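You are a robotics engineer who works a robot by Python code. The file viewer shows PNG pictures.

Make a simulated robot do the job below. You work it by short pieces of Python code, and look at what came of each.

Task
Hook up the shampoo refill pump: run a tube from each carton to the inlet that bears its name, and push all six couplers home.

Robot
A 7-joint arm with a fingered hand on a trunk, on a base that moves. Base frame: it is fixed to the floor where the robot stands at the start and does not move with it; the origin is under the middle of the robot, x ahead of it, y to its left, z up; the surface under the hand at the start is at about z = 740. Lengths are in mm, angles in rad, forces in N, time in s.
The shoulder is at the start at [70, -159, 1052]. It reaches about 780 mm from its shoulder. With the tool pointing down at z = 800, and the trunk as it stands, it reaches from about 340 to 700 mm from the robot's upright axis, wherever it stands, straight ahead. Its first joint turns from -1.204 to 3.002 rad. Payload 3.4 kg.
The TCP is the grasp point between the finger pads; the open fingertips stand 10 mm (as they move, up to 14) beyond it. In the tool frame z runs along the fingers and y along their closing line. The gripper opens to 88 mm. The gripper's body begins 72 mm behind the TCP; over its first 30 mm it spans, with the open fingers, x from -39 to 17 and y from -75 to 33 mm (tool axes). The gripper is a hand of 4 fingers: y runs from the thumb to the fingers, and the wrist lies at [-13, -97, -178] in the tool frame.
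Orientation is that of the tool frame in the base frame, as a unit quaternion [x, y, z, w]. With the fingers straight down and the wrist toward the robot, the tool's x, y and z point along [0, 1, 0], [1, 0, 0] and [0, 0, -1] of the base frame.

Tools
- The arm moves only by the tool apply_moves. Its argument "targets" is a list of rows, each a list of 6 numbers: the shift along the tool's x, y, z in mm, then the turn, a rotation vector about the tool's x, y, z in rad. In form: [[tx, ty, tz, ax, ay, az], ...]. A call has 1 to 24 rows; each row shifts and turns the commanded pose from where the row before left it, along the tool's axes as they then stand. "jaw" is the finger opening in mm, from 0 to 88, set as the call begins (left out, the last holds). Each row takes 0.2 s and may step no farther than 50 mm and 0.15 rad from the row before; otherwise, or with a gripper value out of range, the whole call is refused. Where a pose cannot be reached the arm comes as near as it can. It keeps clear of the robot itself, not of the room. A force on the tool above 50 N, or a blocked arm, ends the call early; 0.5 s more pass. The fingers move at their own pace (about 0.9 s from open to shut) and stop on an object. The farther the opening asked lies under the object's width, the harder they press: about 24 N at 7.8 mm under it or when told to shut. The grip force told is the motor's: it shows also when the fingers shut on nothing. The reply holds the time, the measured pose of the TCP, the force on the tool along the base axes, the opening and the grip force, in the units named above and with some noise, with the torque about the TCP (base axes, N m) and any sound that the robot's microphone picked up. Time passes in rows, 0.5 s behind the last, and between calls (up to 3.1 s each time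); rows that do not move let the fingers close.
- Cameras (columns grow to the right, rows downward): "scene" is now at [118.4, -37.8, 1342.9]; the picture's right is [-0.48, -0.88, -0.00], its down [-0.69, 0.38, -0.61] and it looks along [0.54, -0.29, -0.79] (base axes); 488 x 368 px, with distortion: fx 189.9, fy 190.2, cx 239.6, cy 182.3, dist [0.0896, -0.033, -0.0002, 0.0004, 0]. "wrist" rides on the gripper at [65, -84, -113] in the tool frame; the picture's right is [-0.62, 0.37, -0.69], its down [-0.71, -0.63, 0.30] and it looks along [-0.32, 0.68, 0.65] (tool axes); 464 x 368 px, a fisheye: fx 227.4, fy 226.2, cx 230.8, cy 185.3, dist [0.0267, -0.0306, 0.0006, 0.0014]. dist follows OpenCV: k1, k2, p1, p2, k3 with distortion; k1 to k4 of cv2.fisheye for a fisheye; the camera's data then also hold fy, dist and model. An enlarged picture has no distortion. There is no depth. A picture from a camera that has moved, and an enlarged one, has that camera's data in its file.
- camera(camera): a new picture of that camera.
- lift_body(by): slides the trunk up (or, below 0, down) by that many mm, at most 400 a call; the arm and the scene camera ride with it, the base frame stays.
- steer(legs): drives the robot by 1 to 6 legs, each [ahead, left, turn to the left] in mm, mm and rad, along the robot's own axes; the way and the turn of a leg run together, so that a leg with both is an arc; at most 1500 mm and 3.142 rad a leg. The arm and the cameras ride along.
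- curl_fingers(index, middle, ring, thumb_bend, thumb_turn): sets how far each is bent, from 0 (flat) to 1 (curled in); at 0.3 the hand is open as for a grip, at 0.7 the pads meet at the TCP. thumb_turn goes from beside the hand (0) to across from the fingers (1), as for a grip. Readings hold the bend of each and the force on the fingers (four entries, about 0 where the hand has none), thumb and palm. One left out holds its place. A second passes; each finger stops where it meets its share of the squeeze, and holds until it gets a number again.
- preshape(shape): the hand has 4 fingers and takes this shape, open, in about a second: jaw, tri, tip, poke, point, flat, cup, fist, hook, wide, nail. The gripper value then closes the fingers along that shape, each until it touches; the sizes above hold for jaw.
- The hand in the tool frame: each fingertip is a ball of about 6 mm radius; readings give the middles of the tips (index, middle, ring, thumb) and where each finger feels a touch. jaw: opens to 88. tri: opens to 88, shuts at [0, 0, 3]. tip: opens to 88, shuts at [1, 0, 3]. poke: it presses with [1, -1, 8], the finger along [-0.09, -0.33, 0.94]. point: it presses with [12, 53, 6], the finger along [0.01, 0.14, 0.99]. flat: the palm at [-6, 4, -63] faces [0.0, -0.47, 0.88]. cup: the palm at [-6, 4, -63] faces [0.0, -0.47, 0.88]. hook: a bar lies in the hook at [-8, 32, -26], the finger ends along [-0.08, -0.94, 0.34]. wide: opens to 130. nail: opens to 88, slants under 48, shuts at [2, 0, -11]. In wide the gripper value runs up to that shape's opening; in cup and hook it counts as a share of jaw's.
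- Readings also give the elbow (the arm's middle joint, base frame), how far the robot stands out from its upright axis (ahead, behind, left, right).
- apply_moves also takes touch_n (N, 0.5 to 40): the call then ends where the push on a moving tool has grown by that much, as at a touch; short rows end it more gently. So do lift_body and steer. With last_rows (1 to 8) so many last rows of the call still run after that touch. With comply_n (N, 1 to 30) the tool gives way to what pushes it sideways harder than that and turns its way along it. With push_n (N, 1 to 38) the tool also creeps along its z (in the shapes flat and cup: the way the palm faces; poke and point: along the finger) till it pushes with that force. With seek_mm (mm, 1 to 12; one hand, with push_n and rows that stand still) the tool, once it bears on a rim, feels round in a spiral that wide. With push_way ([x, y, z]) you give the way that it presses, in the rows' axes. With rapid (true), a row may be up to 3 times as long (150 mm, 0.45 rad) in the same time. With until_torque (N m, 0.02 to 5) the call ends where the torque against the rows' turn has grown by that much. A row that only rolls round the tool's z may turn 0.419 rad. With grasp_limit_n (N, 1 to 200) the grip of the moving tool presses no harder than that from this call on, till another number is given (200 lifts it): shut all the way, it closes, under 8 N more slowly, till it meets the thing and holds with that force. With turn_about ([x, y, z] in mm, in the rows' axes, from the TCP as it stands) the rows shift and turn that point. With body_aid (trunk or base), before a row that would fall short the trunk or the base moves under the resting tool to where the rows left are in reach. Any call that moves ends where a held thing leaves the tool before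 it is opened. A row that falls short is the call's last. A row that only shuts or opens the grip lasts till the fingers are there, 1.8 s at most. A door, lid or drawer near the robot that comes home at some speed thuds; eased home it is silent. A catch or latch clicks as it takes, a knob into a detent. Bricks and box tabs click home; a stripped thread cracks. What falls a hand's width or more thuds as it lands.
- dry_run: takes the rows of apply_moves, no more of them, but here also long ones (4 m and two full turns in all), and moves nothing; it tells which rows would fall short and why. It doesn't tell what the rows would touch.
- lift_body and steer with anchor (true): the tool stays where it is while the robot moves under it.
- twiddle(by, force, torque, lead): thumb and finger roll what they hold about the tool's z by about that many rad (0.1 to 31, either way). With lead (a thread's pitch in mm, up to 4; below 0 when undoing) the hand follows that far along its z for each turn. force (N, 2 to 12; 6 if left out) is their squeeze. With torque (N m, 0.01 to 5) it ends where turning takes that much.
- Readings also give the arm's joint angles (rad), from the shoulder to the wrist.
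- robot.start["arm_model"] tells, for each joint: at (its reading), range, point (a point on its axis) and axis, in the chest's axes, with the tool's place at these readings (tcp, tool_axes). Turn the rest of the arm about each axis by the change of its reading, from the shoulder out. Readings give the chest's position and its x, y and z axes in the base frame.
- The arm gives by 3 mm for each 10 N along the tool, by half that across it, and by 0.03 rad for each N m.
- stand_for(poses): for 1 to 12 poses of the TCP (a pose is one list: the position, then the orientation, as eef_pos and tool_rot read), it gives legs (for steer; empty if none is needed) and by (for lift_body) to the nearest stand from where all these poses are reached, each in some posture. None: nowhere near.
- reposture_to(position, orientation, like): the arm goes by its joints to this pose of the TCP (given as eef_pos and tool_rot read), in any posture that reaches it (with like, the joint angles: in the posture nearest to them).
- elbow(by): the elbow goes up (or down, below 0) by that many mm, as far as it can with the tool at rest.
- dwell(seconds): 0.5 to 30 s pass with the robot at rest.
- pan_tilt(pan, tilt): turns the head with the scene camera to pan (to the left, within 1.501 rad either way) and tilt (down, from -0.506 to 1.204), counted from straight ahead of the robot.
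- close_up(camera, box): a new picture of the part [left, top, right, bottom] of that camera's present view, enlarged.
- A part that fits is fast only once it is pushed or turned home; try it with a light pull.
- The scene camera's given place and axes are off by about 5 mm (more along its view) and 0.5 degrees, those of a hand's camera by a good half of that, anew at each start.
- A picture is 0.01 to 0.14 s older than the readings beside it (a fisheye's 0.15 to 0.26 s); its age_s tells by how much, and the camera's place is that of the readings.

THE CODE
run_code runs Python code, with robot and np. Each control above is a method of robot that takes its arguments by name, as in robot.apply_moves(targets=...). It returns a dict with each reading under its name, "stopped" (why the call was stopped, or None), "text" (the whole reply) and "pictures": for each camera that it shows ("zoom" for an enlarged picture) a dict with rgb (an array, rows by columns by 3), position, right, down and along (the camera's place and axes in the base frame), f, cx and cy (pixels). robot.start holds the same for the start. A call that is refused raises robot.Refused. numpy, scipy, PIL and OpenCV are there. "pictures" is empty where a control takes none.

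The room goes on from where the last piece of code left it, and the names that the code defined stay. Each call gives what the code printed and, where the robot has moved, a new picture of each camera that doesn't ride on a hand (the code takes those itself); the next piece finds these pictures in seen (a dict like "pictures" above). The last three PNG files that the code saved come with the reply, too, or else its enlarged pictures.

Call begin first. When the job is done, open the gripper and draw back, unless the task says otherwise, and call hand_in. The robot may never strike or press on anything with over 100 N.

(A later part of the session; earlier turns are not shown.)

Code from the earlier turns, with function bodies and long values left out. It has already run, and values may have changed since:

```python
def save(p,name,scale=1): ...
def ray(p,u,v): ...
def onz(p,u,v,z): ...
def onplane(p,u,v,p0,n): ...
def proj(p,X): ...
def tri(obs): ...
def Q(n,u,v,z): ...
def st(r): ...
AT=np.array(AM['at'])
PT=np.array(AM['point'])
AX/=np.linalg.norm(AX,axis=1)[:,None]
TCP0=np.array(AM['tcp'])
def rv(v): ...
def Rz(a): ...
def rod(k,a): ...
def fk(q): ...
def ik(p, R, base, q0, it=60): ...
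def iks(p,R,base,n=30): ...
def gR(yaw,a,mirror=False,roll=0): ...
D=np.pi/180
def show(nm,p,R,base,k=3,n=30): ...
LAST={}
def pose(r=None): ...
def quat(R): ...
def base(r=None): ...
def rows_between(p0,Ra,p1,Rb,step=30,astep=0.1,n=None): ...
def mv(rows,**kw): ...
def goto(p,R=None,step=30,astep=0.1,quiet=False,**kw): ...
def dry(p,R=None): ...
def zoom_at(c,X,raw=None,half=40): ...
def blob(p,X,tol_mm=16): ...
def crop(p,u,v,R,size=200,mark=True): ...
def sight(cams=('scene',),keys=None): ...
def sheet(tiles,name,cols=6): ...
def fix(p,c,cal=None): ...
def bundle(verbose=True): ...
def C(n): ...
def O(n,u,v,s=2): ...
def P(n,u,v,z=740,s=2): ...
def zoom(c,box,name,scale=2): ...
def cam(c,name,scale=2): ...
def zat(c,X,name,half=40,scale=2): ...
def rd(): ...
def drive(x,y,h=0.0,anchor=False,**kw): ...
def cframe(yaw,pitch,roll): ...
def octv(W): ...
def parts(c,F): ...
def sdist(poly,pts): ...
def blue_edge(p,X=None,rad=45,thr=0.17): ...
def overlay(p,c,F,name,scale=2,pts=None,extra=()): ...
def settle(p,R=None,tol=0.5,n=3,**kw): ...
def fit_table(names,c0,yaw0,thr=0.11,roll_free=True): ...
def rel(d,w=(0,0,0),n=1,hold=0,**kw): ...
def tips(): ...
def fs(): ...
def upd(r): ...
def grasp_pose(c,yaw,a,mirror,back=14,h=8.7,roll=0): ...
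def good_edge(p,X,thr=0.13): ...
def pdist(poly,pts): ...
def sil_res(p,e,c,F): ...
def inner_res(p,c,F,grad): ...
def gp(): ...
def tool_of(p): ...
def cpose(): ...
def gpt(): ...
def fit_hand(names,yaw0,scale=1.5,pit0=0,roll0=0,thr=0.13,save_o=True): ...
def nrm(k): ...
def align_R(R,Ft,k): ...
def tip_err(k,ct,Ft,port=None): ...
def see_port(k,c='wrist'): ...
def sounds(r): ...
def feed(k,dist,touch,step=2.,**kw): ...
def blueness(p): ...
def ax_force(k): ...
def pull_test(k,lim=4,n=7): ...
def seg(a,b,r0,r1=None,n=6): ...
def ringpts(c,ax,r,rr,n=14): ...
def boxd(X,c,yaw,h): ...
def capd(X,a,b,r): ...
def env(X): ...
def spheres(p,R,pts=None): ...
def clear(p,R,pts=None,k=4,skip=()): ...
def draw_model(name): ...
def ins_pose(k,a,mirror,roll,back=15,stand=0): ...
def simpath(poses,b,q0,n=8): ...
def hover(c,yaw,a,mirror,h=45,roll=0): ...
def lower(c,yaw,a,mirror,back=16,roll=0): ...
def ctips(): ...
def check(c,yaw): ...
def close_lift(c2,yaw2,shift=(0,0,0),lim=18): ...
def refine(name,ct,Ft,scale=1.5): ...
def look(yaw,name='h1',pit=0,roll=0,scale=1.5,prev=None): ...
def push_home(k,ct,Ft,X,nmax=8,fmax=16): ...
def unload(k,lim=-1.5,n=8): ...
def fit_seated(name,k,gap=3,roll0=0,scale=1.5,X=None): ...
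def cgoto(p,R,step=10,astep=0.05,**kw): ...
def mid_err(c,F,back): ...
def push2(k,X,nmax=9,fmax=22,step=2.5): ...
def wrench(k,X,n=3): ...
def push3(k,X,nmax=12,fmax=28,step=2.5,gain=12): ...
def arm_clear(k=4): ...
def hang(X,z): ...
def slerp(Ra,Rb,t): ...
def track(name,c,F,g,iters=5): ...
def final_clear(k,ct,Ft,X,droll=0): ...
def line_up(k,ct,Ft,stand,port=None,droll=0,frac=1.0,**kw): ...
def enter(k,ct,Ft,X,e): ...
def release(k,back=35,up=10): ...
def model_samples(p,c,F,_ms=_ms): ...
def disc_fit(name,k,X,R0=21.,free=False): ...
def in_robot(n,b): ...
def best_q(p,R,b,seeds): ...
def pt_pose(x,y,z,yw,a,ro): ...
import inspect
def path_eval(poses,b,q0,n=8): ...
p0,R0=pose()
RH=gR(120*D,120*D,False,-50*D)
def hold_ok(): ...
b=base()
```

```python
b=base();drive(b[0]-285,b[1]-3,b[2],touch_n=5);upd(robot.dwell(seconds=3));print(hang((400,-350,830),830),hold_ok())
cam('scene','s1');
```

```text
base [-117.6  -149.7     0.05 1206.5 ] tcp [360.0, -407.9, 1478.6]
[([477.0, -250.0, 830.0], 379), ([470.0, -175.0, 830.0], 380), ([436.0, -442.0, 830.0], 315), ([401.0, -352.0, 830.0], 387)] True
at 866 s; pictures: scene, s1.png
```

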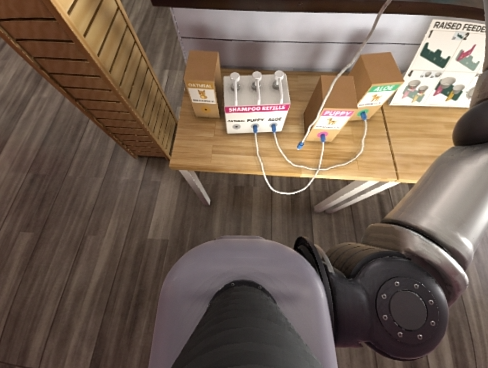

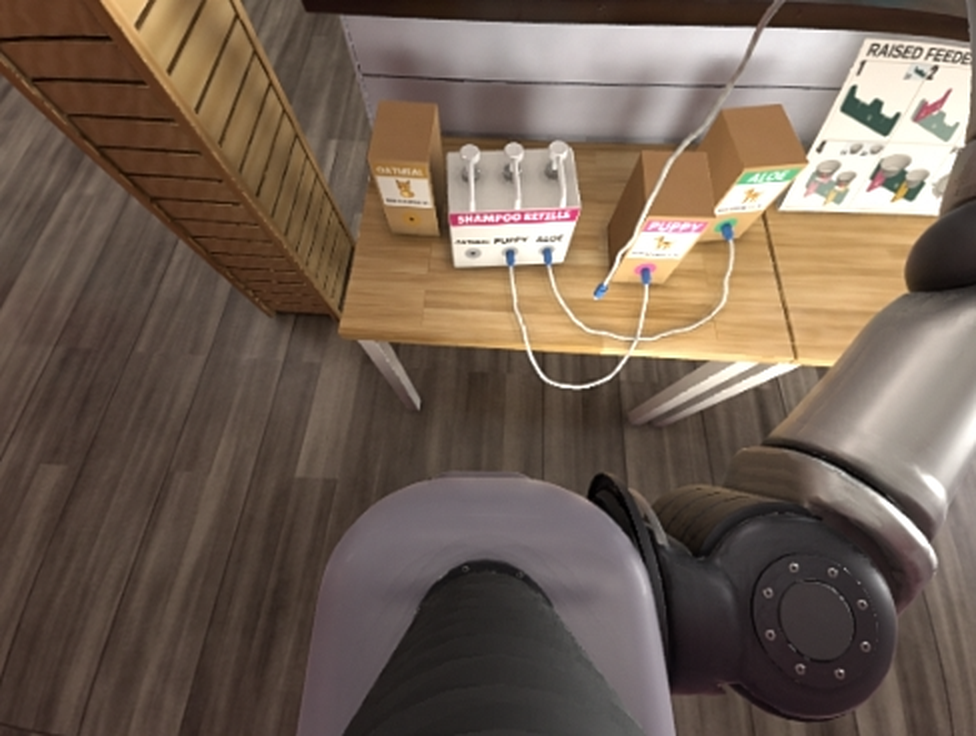

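```python
r=goto(pose()[0]+[0,0,15],RH,step=5)
b=base();drive(b[0]-25,b[1]+310,b[2],touch_n=5);upd(robot.dwell(seconds=2));print(hang((380,-40,845),845),hold_ok())
b=base();q=LAST['joint angles']
Ra_=gR(100*D,80*D,False,-20*D)
WP=[((424,-82,1430),RH),((385,-80,1400),slerp(RH,Ra_,.15)),((325,-60,1340),slerp(RH,Ra_,.55)),((255,-35,1250),Ra_),((215,10,1130),gR(80*D,70*D,False,-10*D)),((250,90,1030),gR(60*D,60*D)),((340,125,950),gR(30*D,50*D)),((440,130,850),gR(10*D,35*D))]
simpath(WP,b,q)
cam('scene','s1');
```

```text
at [ 359.5 -407.2 1492.8] err [-0.4  0.8 -0.8] aerr 0.008 F [1.0, 0.6, -0.1] q [ 1.78  0.83  1.8   0.73  0.71 -1.62 -0.06] elb [ 172. -475. 1260.]
base [-142.1    165.9      0.049 1205.6  ] tcp [334.0, -93.8, 1493.6]
[([463.0, -224.0, 845.0], 398), ([456.0, -150.0, 845.0], 363), ([380.0, -36.0, 845.0], 407)] True
  e0.177 m0.12 q6min1.71 [ 2.21  0.64  0.31  0.45  1.11 -1.89 -0.37] elb [ 175. -116. 1278.] wr [ 404. -265. 1386.] (288, 'wrist', 'spout')
  e0.153 m0.05 q6min1.91 [ 2.06  0.59  0.06  0.09  1.36 -1.96 -0.18] elb [ 162. -131. 1290.] wr [ 385. -283. 1407.] (279, 'wrist', 'spout')
  e3.385 m0.02 q6min1.94 [-1.13 -0.38  0.28  0.05  1.63 -1.94  2.98] elb [-314.  111. 1122.] wr [-561.  205.  994.] (279, 'wrist', 'spout')
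  e3.154 m0.02 q6min1.90 [-1.13 -0.38  0.28  0.05  1.65 -1.9   2.98] elb [-314.  111. 1122.] wr [-561.  205.  994.] (312, 'wrist', 'spout')
  e2.895 m0.02 q6min1.84 [-1.13 -0.38  0.35  0.05  1.68 -1.84  2.98] elb [-313.  113. 1121.] wr [-561.  206.  994.] (304, 'ring', 'spout')
  e2.833 m0.02 q6min1.78 [-1.13 -0.38  0.46  0.05  1.68 -1.78  2.98] elb [-312.  115. 1121.] wr [-560.  207.  994.] (264, 'fing', 'spout')
  e3.209 m0.02 q6min1.71 [-1.13 -0.38  0.66  0.05  1.69 -1.71  2.98] elb [-309.  120. 1119.] wr [-559.  210.  993.] (210, 'fing', 'pump')
  e3.666 m0.02 q6min1.63 [-1.13 -0.38  0.86  0.05  1.66 -1.63  2.98] elb [-306.  124. 1116.] wr [-557.  212.  991.] (140, 'palm', 'table')
at 878 s; pictures: scene, s1.png
```

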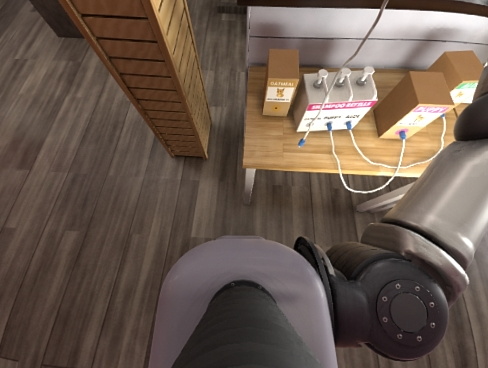

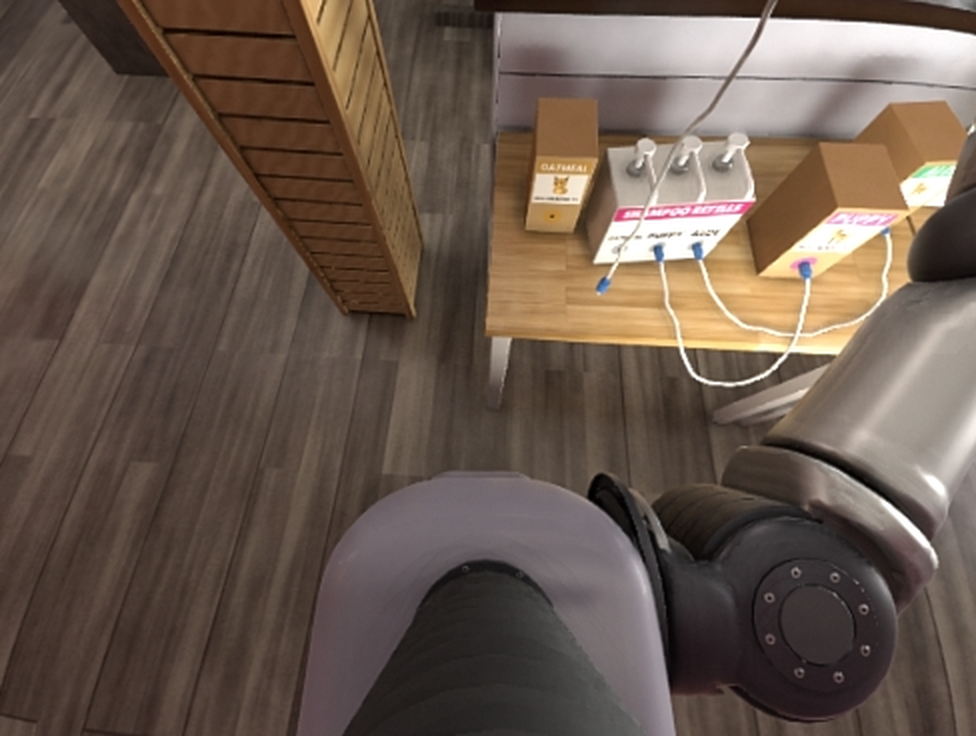

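```python
def tcp_at(bb,q):
    p0,Ra=fk(q)[:2];return Rz(bb[2])@p0+[bb[0],bb[1],bb[3]]
for bb in ((-62,160,0.05,1206),(-90,60,0.05,1206)):
    print(bb)
    q0=ik(np.array([414,-90,1470.]),RH,bb,np.array(q))[0]
    simpath(WP,bb,q0)
```

```text
(-62, 160, 0.05, 1206)
  e0.001 m0.20 q6min1.70 [ 2.06  0.93  1.49  0.66  0.1  -1.7  -0.1 ] elb [ 194. -192. 1295.] wr [ 447. -283. 1415.] (292, 'wrist', 'spout')
  e0.001 m0.35 q6min1.47 [ 2.17  1.24  1.44  1.16 -0.07 -1.47 -0.03] elb [ 128. -244. 1271.] wr [ 385. -283. 1407.] (279, 'wrist', 'spout')
  e0.000 m0.58 q6min1.29 [ 2.37  1.6   1.46  1.75 -0.59 -1.29  0.41] elb [  47. -273. 1220.] wr [ 271. -244. 1407.] (279, 'wrist', 'spout')
  e0.000 m0.19 q6min1.29 [ 2.39  1.87  1.63  2.32 -1.04 -1.42  0.93] elb [ -10. -271. 1167.] wr [ 161. -162. 1378.] (312, 'wrist', 'spout')
  e0.573 m0.02 q6min1.43 [ 2.26  2.17  1.63  2.49 -1.39 -1.51  1.42] elb [ -77. -247. 1124.] wr [ 133. -169. 1314.] (304, 'ring', 'spout')
  e0.713 m0.02 q6min1.50 [ 1.91  1.09  1.32  2.49 -1.88 -1.62  2.64] elb [ 175. -221. 1251.] wr [ 244.   63. 1228.] (264, 'fing', 'spout')
  e0.270 m0.02 q6min1.64 [ 1.56  0.59  1.36  2.11 -1.87 -1.79  2.98] elb [ 270. -114. 1198.] wr [ 296.  173. 1142.] (210, 'fing', 'pump')
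  e0.000 m0.03 q6min1.74 [ 1.35  0.21  1.33  1.11 -1.73 -1.74  2.7 ] elb [ 288.  -13. 1140.] wr [ 464.  199. 1039.] (140, 'palm', 'table')
(-90, 60, 0.05, 1206)
  e0.000 m0.55 q6min1.40 [ 2.05  0.87  1.48  0.91  0.11 -1.4  -0.15] elb [ 177. -281. 1297.] wr [ 447. -283. 1415.] (292, 'wrist', 'spout')
  e0.001 m0.64 q6min1.18 [ 2.16  1.13  1.41  1.34 -0.04 -1.18 -0.06] elb [ 123. -329. 1283.] wr [ 385. -283. 1407.] (279, 'wrist', 'spout')
  e0.000 m0.52 q6min0.97 [ 2.45  1.42  1.3   1.9  -0.63 -0.97  0.53] elb [  51. -364. 1255.] wr [ 271. -244. 1407.] (279, 'wrist', 'spout')
  e0.000 m0.08 q6min0.98 [ 2.59  1.57  1.34  2.43 -1.21 -1.18  1.29] elb [  22. -372. 1228.] wr [ 161. -162. 1378.] (312, 'wrist', 'spout')
  e0.533 m0.02 q6min1.20 [ 2.52  1.37  1.24  2.49 -1.59 -1.36  2.15] elb [  56. -360. 1267.] wr [ 179. -105. 1344.] (304, 'ring', 'spout')
  e0.497 m0.02 q6min1.33 [ 2.17  0.44  1.15  2.43 -1.69 -1.35  2.92] elb [ 216. -179. 1346.] wr [ 171.   81. 1217.] (264, 'fing', 'spout')
  e0.032 m0.02 q6min1.36 [ 1.91  0.09  1.03  1.74 -1.47 -1.43  2.98] elb [ 257.  -81. 1285.] wr [ 296.  173. 1142.] (210, 'fing', 'pump')
  e0.028 m0.02 q6min1.44 [ 1.29 -0.38  0.93  0.13 -1.35 -1.69  2.34] elb [ 223.   40. 1131.] wr [ 456.  194. 1042.] (140, 'palm', 'table')
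at 878 s; pictures: none, as the robot has not moved
```

```python
H=0.05
q0=ik(np.array([414,-90,1470.]),RH,(-62,160,H,1206),np.array(q))[0]
def stage(bb,q0,start,W):
    q1,e,_=ik(np.array(start[0],float),start[1],bb,np.array(q0));print('base',bb,'e%.3f'%e,q1.round(2))
    return simpath(W,bb,q1)
q0=simpath(WP[:3],(-62,160,H,1206),q0)
q0=stage((-200,60,H,1206),q0,WP[2],WP[3:4])
q0=stage((-300,20,H,1206),q0,WP[3],WP[4:6])
q0=stage((-200,140,H,1206),q0,WP[5],WP[6:8])
q0=stage((-80,150,H,1150),q0,WP[7],[((520,125,765),gR(0,20*D))])
```

```text
e0.001 m0.20 q6min1.70 [ 2.06  0.93  1.49  0.66  0.1  -1.7  -0.1 ] elb [ 194. -192. 1295.] wr [ 447. -283. 1415.] (292, 'wrist', 'spout')
  e0.001 m0.35 q6min1.47 [ 2.17  1.24  1.44  1.16 -0.07 -1.47 -0.03] elb [ 128. -244. 1271.] wr [ 385. -283. 1407.] (279, 'wrist', 'spout')
  e0.000 m0.58 q6min1.29 [ 2.37  1.6   1.46  1.75 -0.59 -1.29  0.41] elb [  47. -273. 1220.] wr [ 271. -244. 1407.] (279, 'wrist', 'spout')
base (-200, 60, 0.05, 1206) e0.000 [ 2.21  1.1   1.34  1.45 -0.49 -0.99  0.26]
  e0.000 m0.42 q6min0.89 [ 2.55  1.29  1.09  2.08 -1.23 -0.95  1.1 ] elb [ -42. -352. 1284.] wr [ 161. -162. 1378.] (312, 'wrist', 'spout')
base (-300, 20, 0.05, 1206) e0.000 [ 2.36  0.93  1.09  1.7  -1.11 -0.78  0.96]
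  e0.000 m0.48 q6min0.74 [ 2.48  0.65  0.8   2.02 -1.62 -0.79  1.99] elb [ -55. -279. 1380.] wr [ 110.  -52. 1292.] (304, 'ring', 'spout')
  e0.000 m0.52 q6min0.81 [ 2.15  0.14  0.85  1.55 -1.41 -1.01  2.26] elb [  23. -139. 1343.] wr [ 171.   81. 1217.] (264, 'fing', 'spout')
base (-200, 140, 0.05, 1206) e0.000 [ 2.46  0.53  0.64  2.21 -1.64 -0.93  2.47]
  e0.000 m0.38 q6min0.95 [ 2.01  0.11  0.7   1.47 -1.3  -1.18  2.59] elb [ 140.  -14. 1307.] wr [ 296.  173. 1142.] (210, 'fing', 'pump')
  e0.234 m0.15 q6min1.22 [ 1.51 -0.16  0.61  0.45 -0.95 -1.51  2.28] elb [ 124.   90. 1121.] wr [ 399.  177. 1064.] (140, 'palm', 'table')
base (-80, 150, 0.05, 1150) e0.000 [ 1.81 -0.05  0.62  1.07 -0.95 -1.44  2.55]
  e0.313 m0.15 q6min1.50 [ 1.47 -0.15  0.53  0.45 -0.71 -1.68  2.31] elb [ 243.   89. 1051.] wr [517. 169. 980.] (62, 'fore', 'cO')
at 878 s; pictures: none, as the robot has not moved
```

```python
p0_,R_=pose();b=base();print(p0_,R_.round(2),RH.round(2))
pts=fk(LAST['joint angles'])[2]@Rz(b[2]).T+[b[0],b[1],b[3]];print(pts.round(),p0_+R_@[-13,-97,-178])
for p_,R1 in WP: print(p_,(np.array(p_)+R1@[-13,-97,-178]).round(),R1[:,2].round(2))
```

```text
[ 334.   -93.8 1493.6] [[-0.33  0.56 -0.76]
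 [-0.76  0.32  0.56]
 [ 0.56  0.77  0.32]] [[-0.32  0.56 -0.76]
 [-0.76  0.32  0.56]
 [ 0.56  0.77  0.32]]
[[ -68.   78. 1206.]
 [ -65.   11. 1206.]
 [  -6.  -47. 1218.]
 [ 149. -164. 1257.]
 [ 236. -199. 1285.]
 [ 421. -213. 1356.]
 [ 406. -178. 1395.]] [ 420.534 -214.924 1355.387]
(424, -82, 1430) [ 510. -203. 1291.] [-0.76  0.56  0.32]
(385, -80, 1400) [ 451. -224. 1273.] [-0.68  0.67  0.28]
(325, -60, 1340) [ 330. -245. 1257.] [-0.43  0.9   0.12]
(255, -35, 1250) [ 190. -227. 1234.] [-0.11  0.98 -0.16]
(215, 10, 1130) [  83. -141. 1161.] [ 0.22  0.92 -0.34]
(250, 90, 1030) [  86.   -1. 1108.] [ 0.43  0.75 -0.5 ]
(340, 125, 950) [ 166.  137. 1054.] [ 0.66  0.38 -0.64]
(440, 130, 850) [312. 206. 988.] [ 0.56  0.1  -0.82]
at 878 s; pictures: none, as the robot has not moved
```

```python
bb=(-62,160,H,1206)
q1,e,pts=ik(np.array(WP[0][0],float),WP[0][1],bb,np.array(LAST['joint angles']));print(q1.round(2),e,pts.round())
q2=simpath(WP[:1],bb,q1);x,Rx=fk(q2)[:2];print(Rz(H)@x+[bb[0],bb[1],bb[3]],(Rz(H)@Rx).round(2))
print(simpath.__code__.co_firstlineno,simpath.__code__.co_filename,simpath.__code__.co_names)
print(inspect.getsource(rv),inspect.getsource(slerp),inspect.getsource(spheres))
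```

```text
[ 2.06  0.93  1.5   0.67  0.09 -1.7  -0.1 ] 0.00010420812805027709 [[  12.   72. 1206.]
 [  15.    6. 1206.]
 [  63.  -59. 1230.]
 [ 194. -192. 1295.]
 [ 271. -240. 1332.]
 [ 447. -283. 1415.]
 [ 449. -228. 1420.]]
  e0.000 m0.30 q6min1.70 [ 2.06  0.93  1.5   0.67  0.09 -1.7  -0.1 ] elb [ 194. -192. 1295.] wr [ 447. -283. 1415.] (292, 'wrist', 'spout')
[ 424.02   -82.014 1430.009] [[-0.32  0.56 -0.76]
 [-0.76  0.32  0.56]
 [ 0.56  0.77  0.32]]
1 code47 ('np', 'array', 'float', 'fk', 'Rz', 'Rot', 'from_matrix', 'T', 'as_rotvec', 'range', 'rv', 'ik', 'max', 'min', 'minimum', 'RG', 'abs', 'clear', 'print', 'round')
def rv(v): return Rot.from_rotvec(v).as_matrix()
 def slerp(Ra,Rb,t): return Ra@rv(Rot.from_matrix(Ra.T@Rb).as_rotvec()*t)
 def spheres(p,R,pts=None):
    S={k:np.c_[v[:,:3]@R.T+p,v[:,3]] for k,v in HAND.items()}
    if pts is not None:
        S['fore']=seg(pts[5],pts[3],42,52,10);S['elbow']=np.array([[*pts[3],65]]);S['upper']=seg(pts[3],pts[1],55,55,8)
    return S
at 878 s; pictures: none, as the robot has not moved
```

```python
import types,builtins
used={}
for n,f in list(globals().items()):
    if isinstance(f,types.FunctionType):
        def names(co):
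            import dis
            s={i.argval for i in dis.get_instructions(co) if i.opname=='LOAD_GLOBAL'}
            for k in co.co_consts:
                if isinstance(k,types.CodeType): s|=names(k)
            return s
        for g in names(f.__code__):
            if g in globals() and not isinstance(globals()[g],(types.FunctionType,types.ModuleType,type)): used.setdefault(g,[]).append(n)
for k,v in used.items(): print(k,v[:8])
print(robot.start['arm_model'].keys() if hasattr(robot.start['arm_model'],'keys') else robot.start['arm_model'])
```

```text
Z ['zoom', 'cam', 'Q', 'C', 'zat', 'fit_hand', 'refine']
robot ['zoom', 'cam', 'mv', 'dry', 'zoom_at', 'sight', 'rd', 'drive']
ZC ['zoom', 'cam', 'C', 'zat']
PT ['fk']
R0 ['fk']
AT ['fk']
AX ['fk']
TCP0 ['fk']
RG ['ik', 'iks', 'simpath', 'path_eval']
rng ['iks']
LAST ['upd', 'pose', 'base', 'drive', 'settle', 'fs', 'tips', 'gp']
OBS ['sight', 'bundle', 'see_port']
PORT ['sight', 'bundle', 'tip_err', 'line_up', 'see_port', 'env', 'ins_pose', 'fit_seated']
CAL ['fix', 'bundle']
BAD ['bundle']
D ['octv', 'parts', 'fit_table', 'sil_res', 'fit_hand', 'look', 'tip_err', 'refine']
CL ['parts', 'sil_res', 'track', '_ms']
CW ['parts', 'fit_table', '_ms']
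SL ['parts', 'fit_hand', 'tip_err', 'line_up', 'refine', '_ms']
Z0 ['rel', 'release', 'close_lift']
CN ['tool_of']
MN ['tool_of']
YAW ['nrm', 'tip_err', 'ax_force', 'pull_test', 'env', 'ins_pose', 'push_home', 'unload']
HAND ['spheres']
HEARD ['wrench', 'push3']
PTIP ['pt_pose']
dict_keys(['at', 'range', 'point', 'axis', 'slides', 'tcp', 'tool_axes'])
at 878 s; pictures: none, as the robot has not moved
```

```python
TA=np.array(robot.start['arm_model']['tool_axes'],float)
def fk(q):
    R=np.eye(3);t=np.zeros(3);pts=[];axs=[]
    for i in range(7):
        pts.append(R@PT[i]+t);axs.append(R@AX[i])
        Ri=rod(AX[i],q[i]-AT[i]); t=t+R@(PT[i]-Ri@PT[i]); R=R@Ri
    return R@TCP0+t,R@RTOOL0,np.array(pts),np.array(axs)
b=base();q=LAST['joint angles']
for RTOOL0 in (TA,TA.T):
    x,Rx=fk(q)[:2];print(Rz(b[2])@x+[b[0],b[1],b[3]]-pose()[0],np.abs(Rz(b[2])@Rx-pose()[1]).max())
print(TA)
RTOOL0=TA.T
q0=ik(np.array([414,-90,1470.]),RH,(-62,160,H,1206),np.array(q))[0]
q0=simpath(WP[:3],(-62,160,H,1206),q0)
q0=stage((-200,60,H,1206),q0,WP[2],WP[3:4])
q0=stage((-300,20,H,1206),q0,WP[3],WP[4:6])
q0=stage((-200,140,H,1206),q0,WP[5],WP[6:8])
q0=stage((-80,150,H,1150),q0,WP[7],[((520,125,765),gR(0,20*D))])
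```

```text
[ 0.329  2.225 -0.244] 0.0033522803670018586
[ 0.329  2.225 -0.244] 0.00273753731757842
[[-0.     1.    -0.001]
 [ 1.     0.     0.   ]
 [ 0.    -0.001 -1.   ]]
  e0.000 m0.35 q6min1.61 [ 1.64  0.88  1.79  0.86  0.72 -1.66 -0.2 ] elb [ 224. -181. 1227.] wr [ 510. -203. 1292.] (275, 'fore', 'spout')
  e0.001 m0.37 q6min1.51 [ 1.6   1.17  1.75  1.25  0.66 -1.51 -0.33] elb [ 163. -233. 1216.] wr [ 451. -224. 1273.] (275, 'fore', 'spout')
  e0.001 m0.54 q6min1.19 [ 1.59  1.63  1.71  1.78  0.43 -1.19 -0.4 ] elb [  41. -274. 1211.] wr [ 330. -245. 1257.] (276, 'fore', 'spout')
base (-200, 60, 0.05, 1206) e0.000 [ 1.6   1.07  1.69  1.37  0.39 -1.06 -0.47]
  e0.000 m0.44 q6min0.47 [ 1.65  1.52  1.58  2.07  0.07 -0.47 -0.36] elb [ -65. -370. 1210.] wr [ 190. -226. 1234.] (309, 'fore', 'spout')
base (-300, 20, 0.05, 1206) e0.000 [ 1.64  1.13  1.57  1.68  0.09 -0.48 -0.41]
  e0.000 m0.31 q6min0.03 [ 1.58  1.21  1.4   2.21  0.02  0.36 -0.41] elb [ -84. -379. 1203.] wr [  83. -141. 1161.] (304, 'ring', 'spout')
  e0.000 m0.31 q6min0.46 [ 1.46  0.69  1.36  2.03  0.15  1.05 -0.32] elb [  17. -278. 1174.] wr [  86.   -0. 1108.] (264, 'fing', 'spout')
base (-200, 140, 0.05, 1206) e0.039 [ 1.44  1.28  1.25  2.49 -0.04  0.97 -0.34]
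  e0.000 m0.06 q6min1.08 [ 1.31  0.62  1.34  1.99  0.2   1.59 -0.16] elb [ 118. -141. 1137.] wr [ 167.  137. 1055.] (210, 'fing', 'pump')
  e0.000 m0.42 q6min1.44 [ 1.18  0.1   1.43  0.96  0.49  1.44 -0.34] elb [ 136.   -2. 1097.] wr [312. 206. 988.] (140, 'palm', 'table')
base (-80, 150, 0.05, 1150) e0.000 [ 1.22  0.4   1.44  1.74  0.51  1.88 -0.12]
  e0.001 m0.15 q6min1.58 [ 1.15  0.02  1.5   0.79  0.68  1.58 -0.47] elb [ 251.   31. 1034.] wr [447. 222. 928.] (65, 'fing', 'cO')
at 878 s; pictures: none, as the robot has not moved
```

```python
b=base();drive(b[0]+70,b[1]+5,b[2],touch_n=5);upd(robot.dwell(seconds=2))
r=goto(pose()[0]+[0,0,-50],RH,step=5);upd(robot.dwell(seconds=2));print(hang((450,-30,795),795),hold_ok())
zat('scene',(440,-30,780),'z1',60,2);
```

```text
base [ -73.3    170.3      0.048 1207.2  ] tcp [403.9, -90.2, 1493.5]
at [ 403.6  -89.9 1443.1] err [-0.1 -0.6 -0.7] aerr 0.002 F [-0.2, 1.2, -1.2] q [ 1.68  0.9   1.79  0.85  0.73 -1.66 -0.16] elb [ 208. -174. 1233.]
[([503.0, -255.0, 795.0], 433), ([494.0, -175.0, 795.0], 369), ([448.0, -39.0, 795.0], 321)] True
at 888 s; pictures: scene, z1.png
```

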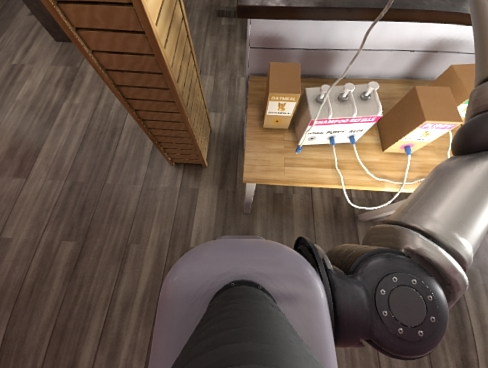

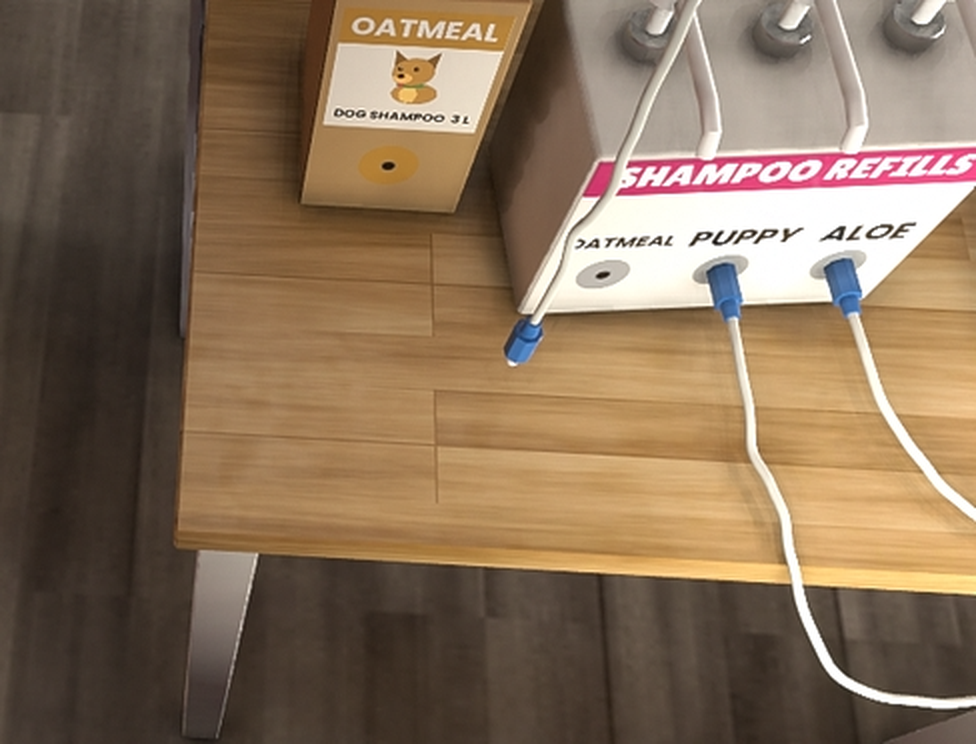

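```python
goto((416,-82,1420),RH,step=5);upd(robot.dwell(seconds=1));zat('scene',(440,-30,780),'z1',45,1)
goto((385,-80,1400),slerp(RH,Ra_,.12),step=5,astep=0.03);zat('scene',(440,-30,780),'z2',45,1)
goto((320,-62,1345),slerp(RH,Ra_,.5),step=6,astep=0.03);rd();print(hold_ok());zat('scene',(400,-30,780),'z3',60,1);
```

```text
at [ 416.2  -81.5 1419.7] err [ 0.2  0.5 -0.3] aerr 0.008 F [-0.1, 0.3, 0.1] q [ 1.64  0.85  1.78  0.8   0.73 -1.71 -0.18] elb [ 219. -163. 1223.]
at [ 385.5  -77.6 1400.5] err [0.5 2.4 0.5] aerr 0.006 F [0.3, -0.3, 0.1] q [ 1.61  1.11  1.74  1.15  0.68 -1.56 -0.3 ] elb [ 163. -217. 1219.]
at [ 320.5  -64.5 1344.3] err [ 0.5 -2.5 -0.7] aerr 0.005 F [0.5, -0.9, 0.2] q [ 1.63  1.57  1.67  1.68  0.46 -1.27 -0.39] elb [  45. -263. 1212.]
True
at 901 s; pictures: scene, z1.png, z2.png, z3.png
```

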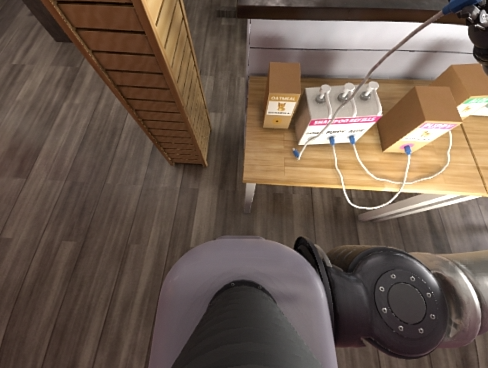

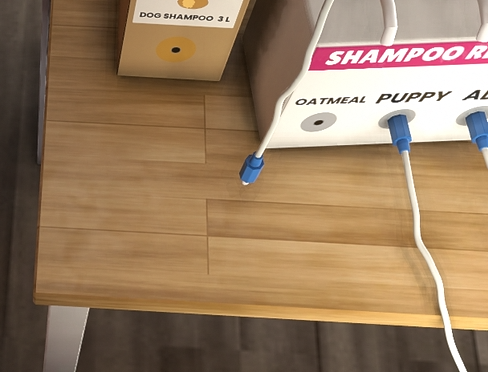

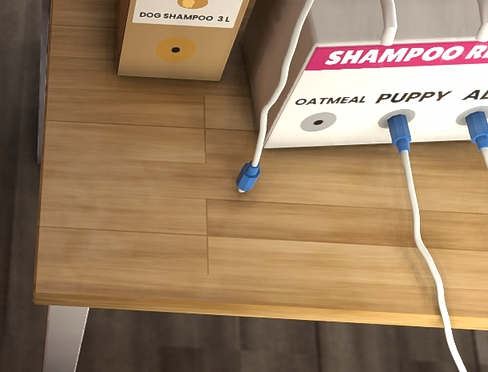

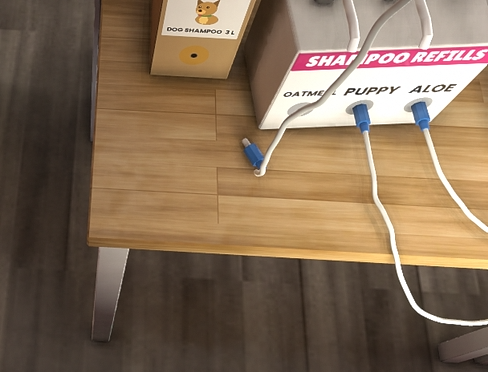

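```python
drive(-200,60,base()[2],anchor=True)
goto((255,-40,1260),Ra_,step=6,astep=0.03);rd();print(hold_ok());zat('scene',(380,-30,780),'z1',60,1)
drive(-300,20,base()[2],anchor=True)
goto((205,-20,1170),gR(88*D,74*D,False,-14*D),step=6,astep=0.03);rd();print(hold_ok());cam('scene','s1');
```

```text
base [-198.4     58.7      0.046 1205.   ] tcp [323.4, -67.5, 1344.5]
at [ 252.8  -39.4 1258.5] err [-2.2  0.6 -1.5] aerr 0.007 F [-0.2, 0.9, -0.3] q [ 1.72  1.52  1.54  2.08  0.03 -0.48 -0.31] elb [ -66. -369. 1211.]
True
base [-297.1     18.2      0.046 1205.7  ] tcp [253.7, -39.3, 1258.0]
at [ 206.7  -19.8 1170.7] err [1.7 0.2 0.7] aerr 0.008 F [-0.1, 0.1, 0.2] q [ 1.57  1.32  1.49  2.14  0.06  0.02 -0.47] elb [-115. -394. 1203.]
True
at 922 s; pictures: scene, z1.png, s1.png
```

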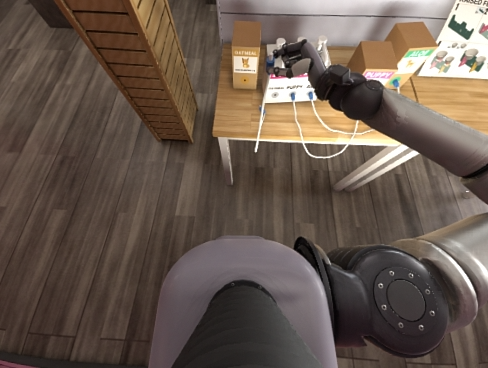

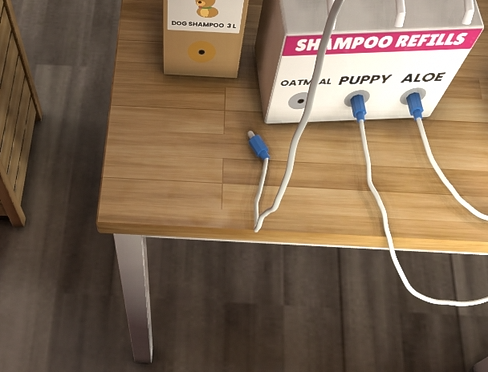

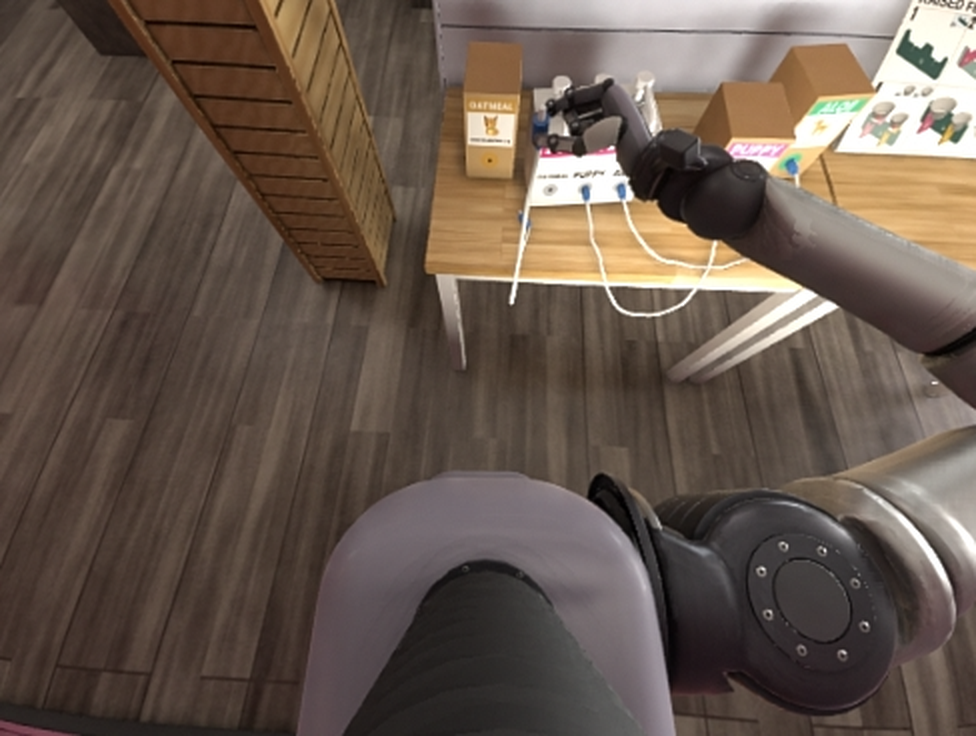

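```python
goto((215,60,1110),gR(72*D,66*D,False,-6*D),step=6,astep=0.03)
goto((262,115,1045),gR(55*D,60*D),step=6,astep=0.03);rd();print(hold_ok());zat('scene',(350,30,800),'z1',70,1)
drive(-225,110,base()[2],anchor=True)
goto((345,135,965),gR(30*D,50*D),step=6,astep=0.03);rd();print(hold_ok(),arm_clear());cam('scene','s1');
```

```text
at [ 215.3   58.7 1109.5] err [ 0.3 -1.3 -0.5] aerr 0.006 F [0.3, -0.4, 0.7] q [ 1.58  0.98  1.39  2.26  0.14  0.79 -0.42] elb [ -32. -338. 1201.]
at [ 262.2  116.9 1043.9] err [ 0.2  1.9 -1.1] aerr 0.008 F [0.5, 0.6, -0.8] q [ 1.46  0.54  1.4   1.96  0.21  1.21 -0.31] elb [  37. -240. 1180.]
True
base [-224.1    109.9      0.046 1209.2  ] tcp [261.7, 117.1, 1045.4]
at [343.6 134.7 964.1] err [-1.4 -0.3 -0.9] aerr 0.006 F [0.0, 1.3, 0.2] q [ 1.34  0.46  1.38  1.83  0.27  1.57 -0.2 ] elb [ 114. -133. 1144.]
True [(215, 'ring', 'table'), (218, 'fing', 'pump'), (224, 'fing', 'spout'), (224, 'fing', 'table')]
at 943 s; pictures: scene, z1.png, s1.png
```

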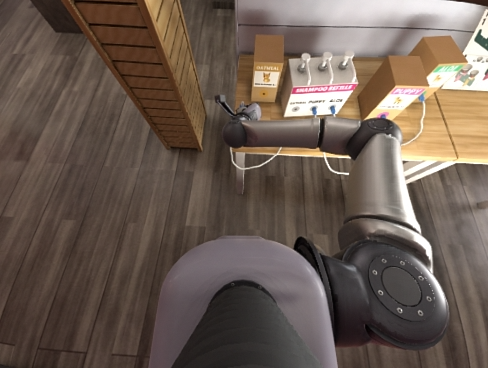

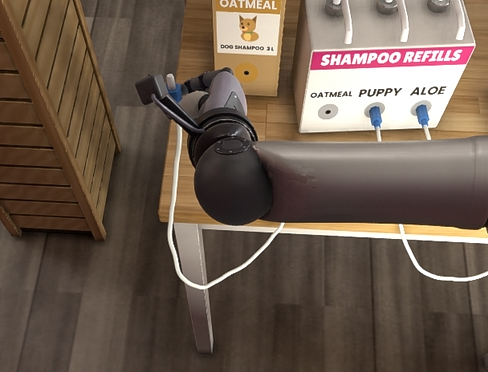

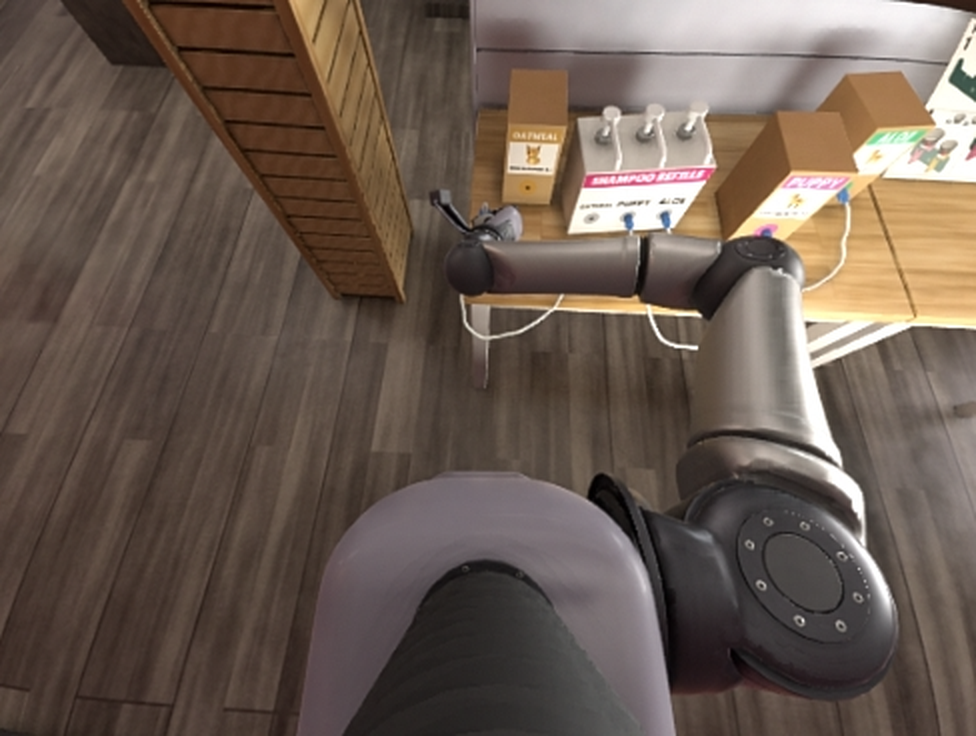

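```python
drive(-150,100,base()[2],anchor=True)
goto((435,95,880),gR(15*D,38*D),step=6,astep=0.03);rd();print(hold_ok(),arm_clear());cam('wrist','w1');cam('scene','s1');
```

```text
base [-151.1     99.7      0.045 1208.1  ] tcp [343.6, 134.3, 964.3]
at [433.8  94.9 877.2] err [-1.2 -0.1 -2.8] aerr 0.006 F [-0.3, -0.3, -0.2] q [ 1.23  0.29  1.37  1.44  0.44  1.6  -0.2 ] elb [ 186.  -98. 1114.]
True [(123, 'fing', 'pump'), (135, 'ring', 'table'), (138, 'fing', 'table'), (141, 'thumb', 'table')]
at 955 s; pictures: scene, w1.png, s1.png
```

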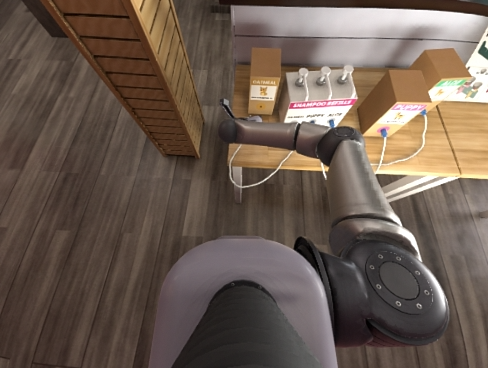

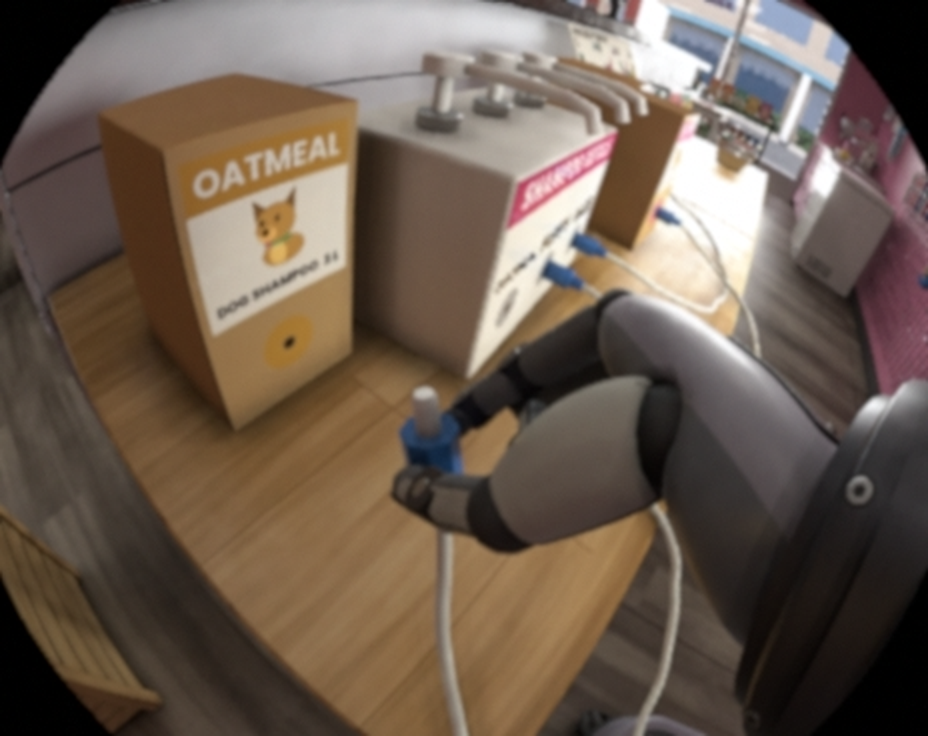

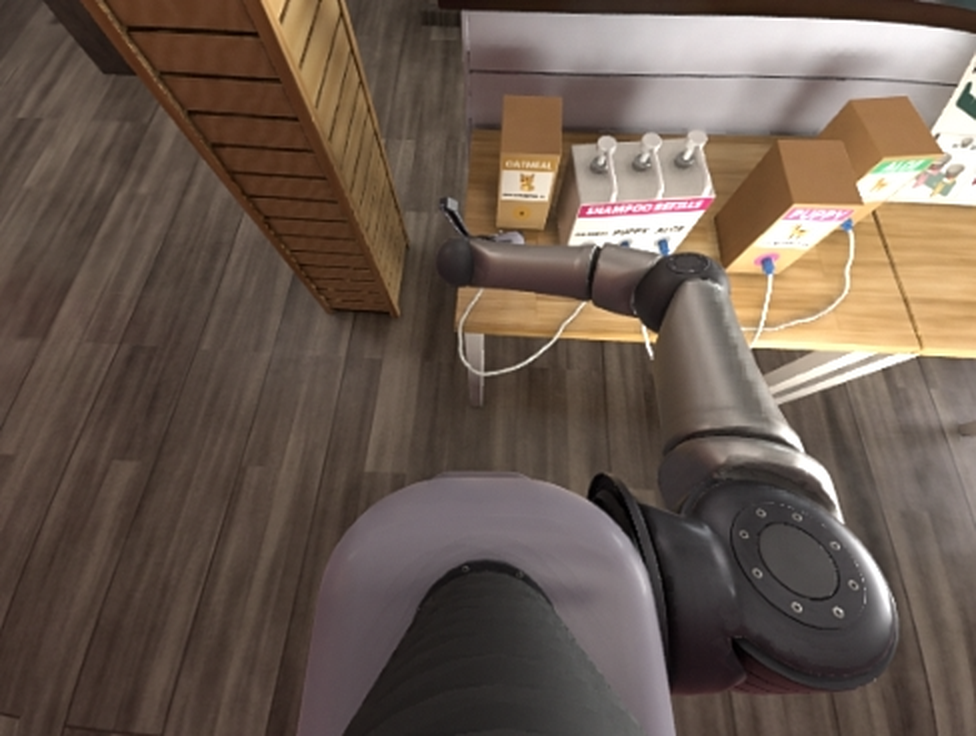

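```python
drive(-90,60,base()[2],anchor=True)
goto((490,60,835),gR(12*D,28*D),step=5,astep=0.03);rd();print(hold_ok(),arm_clear())
goto((510,55,795),gR(12*D,20*D),step=5,astep=0.03,touch_n=3);rd();print(hold_ok(),arm_clear());cam('wrist','w1');cam('scene','s1');
```

```text
base [ -88.9     59.2      0.043 1206.9  ] tcp [434.1, 95.0, 878.5]
at [491.2  59.8 834.9] err [ 1.2 -0.2 -0.1] aerr 0.008 F [-0.1, -0.3, -0.4] q [ 1.18  0.17  1.39  1.2   0.57  1.57 -0.32] elb [ 244. -102. 1095.]
True [(66, 'fing', 'pump'), (84, 'palm', 'pump'), (87, 'fing', 'cO'), (88, 'ring', 'pump')]
at [509.7  54.6 794.2] err [-0.3 -0.4 -0.8] aerr 0.007 F [-0.1, -0.2, 0.4] q [ 1.13  0.01  1.39  0.8   0.66  1.44 -0.53] elb [ 235.  -58. 1085.]
True [(57, 'fing', 'table'), (59, 'fing', 'pump'), (60, 'thumb', 'table'), (61, 'ring', 'table')]
at 968 s; pictures: scene, w1.png, s1.png
```

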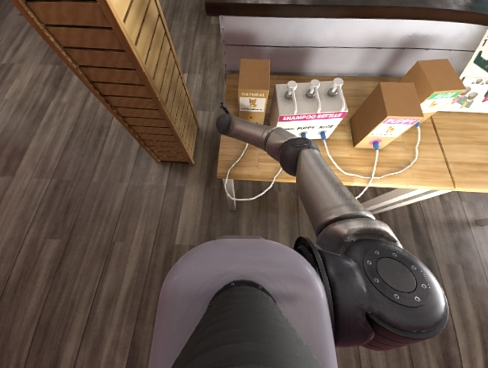

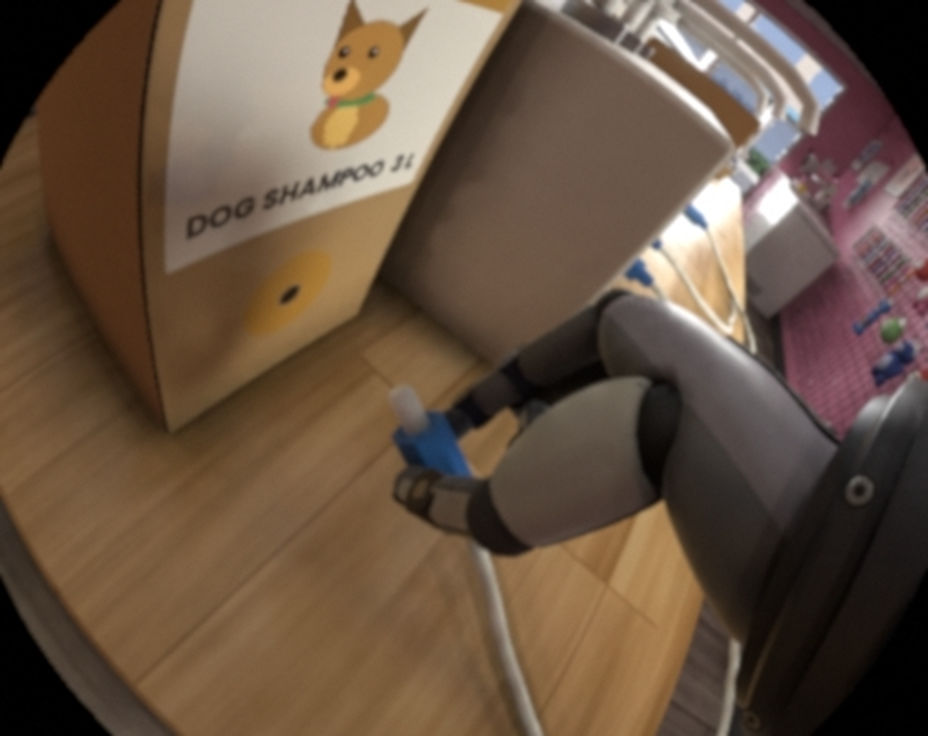

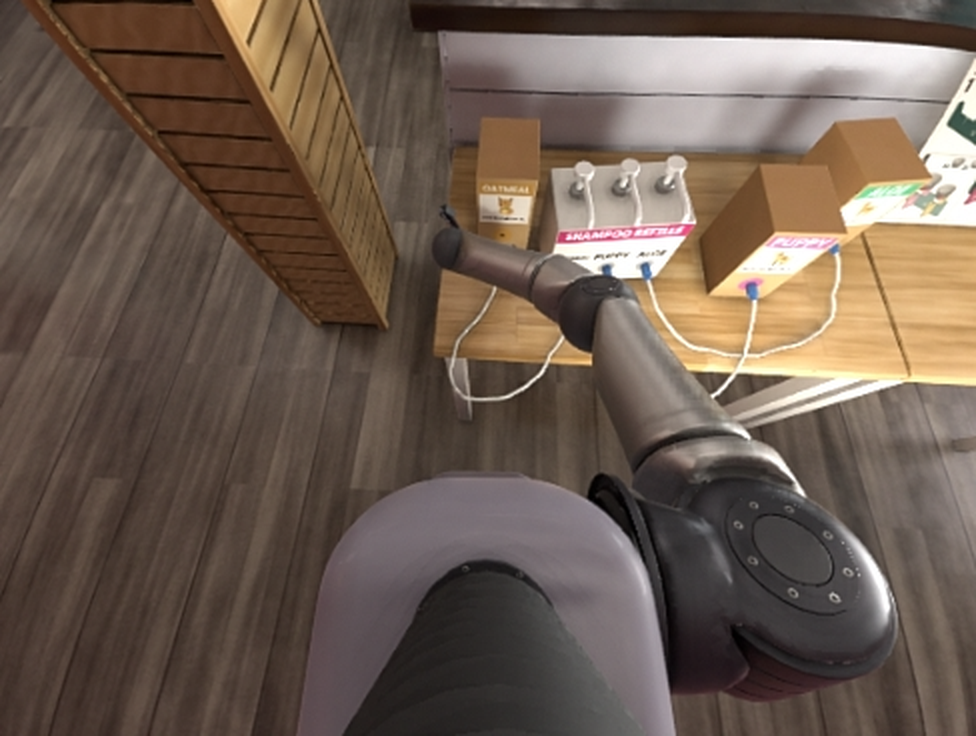

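```python
upd(robot.lift_body(by=-70,anchor=True));rd();print(base(),pose()[0])
r=goto((512,52,770),gR(4*D,20*D),step=4,astep=0.03,touch_n=2);rd();p0_,R_=cpose();zat('wrist',p0_,'h1',70,1)
r=rel([2,0,-22],n=6,touch_n=1.5);print(r['stopped']);rd();fs();p0_,R_=cpose();print(ctips().round(1));zat('wrist',p0_,'h2',70,1);cam('scene','s1');
```

```text
(-89.6, 60.7, 0.04341180353872724, 1139.6) [510.5  53.8 793.1]
at [512.   52.5 772.5] err [0.  0.5 2.5] aerr 0.009 F [-0.7, 0.1, -1.0] q [ 1.2   0.01  1.47  0.84  0.71  1.6  -0.5 ] elb [ 244.  -60. 1035.]
stopped in row 6: the force on the tool changed by as much as was asked; the commanded pose now lies on the row's line, as far along as the tool got
tcp [513.3, 52.5, 753.7] F [0.05, 0.31, 0.45] open 14.2 grip 7.9 ff [6.6, 0.0, 0.0, 0.0, 6.5, 0.0] tips [[0.5, 11.3, 3.1], [-6.4, -1.6, -49.1], [-22.0, -4.6, -55.1], [0.1, -13.4, 0.9]] touch [[1.1, 8.7, 3.4], None, None, [0.1, -9.9, 1.8]]
[[515.2  42.4 749.3]
 [490.3  53.6 796.2]
 [473.4  55.4 796.6]
 [512.3  66.9 751.2]]
at 979 s; pictures: scene, h1.png, h2.png, s1.png
```

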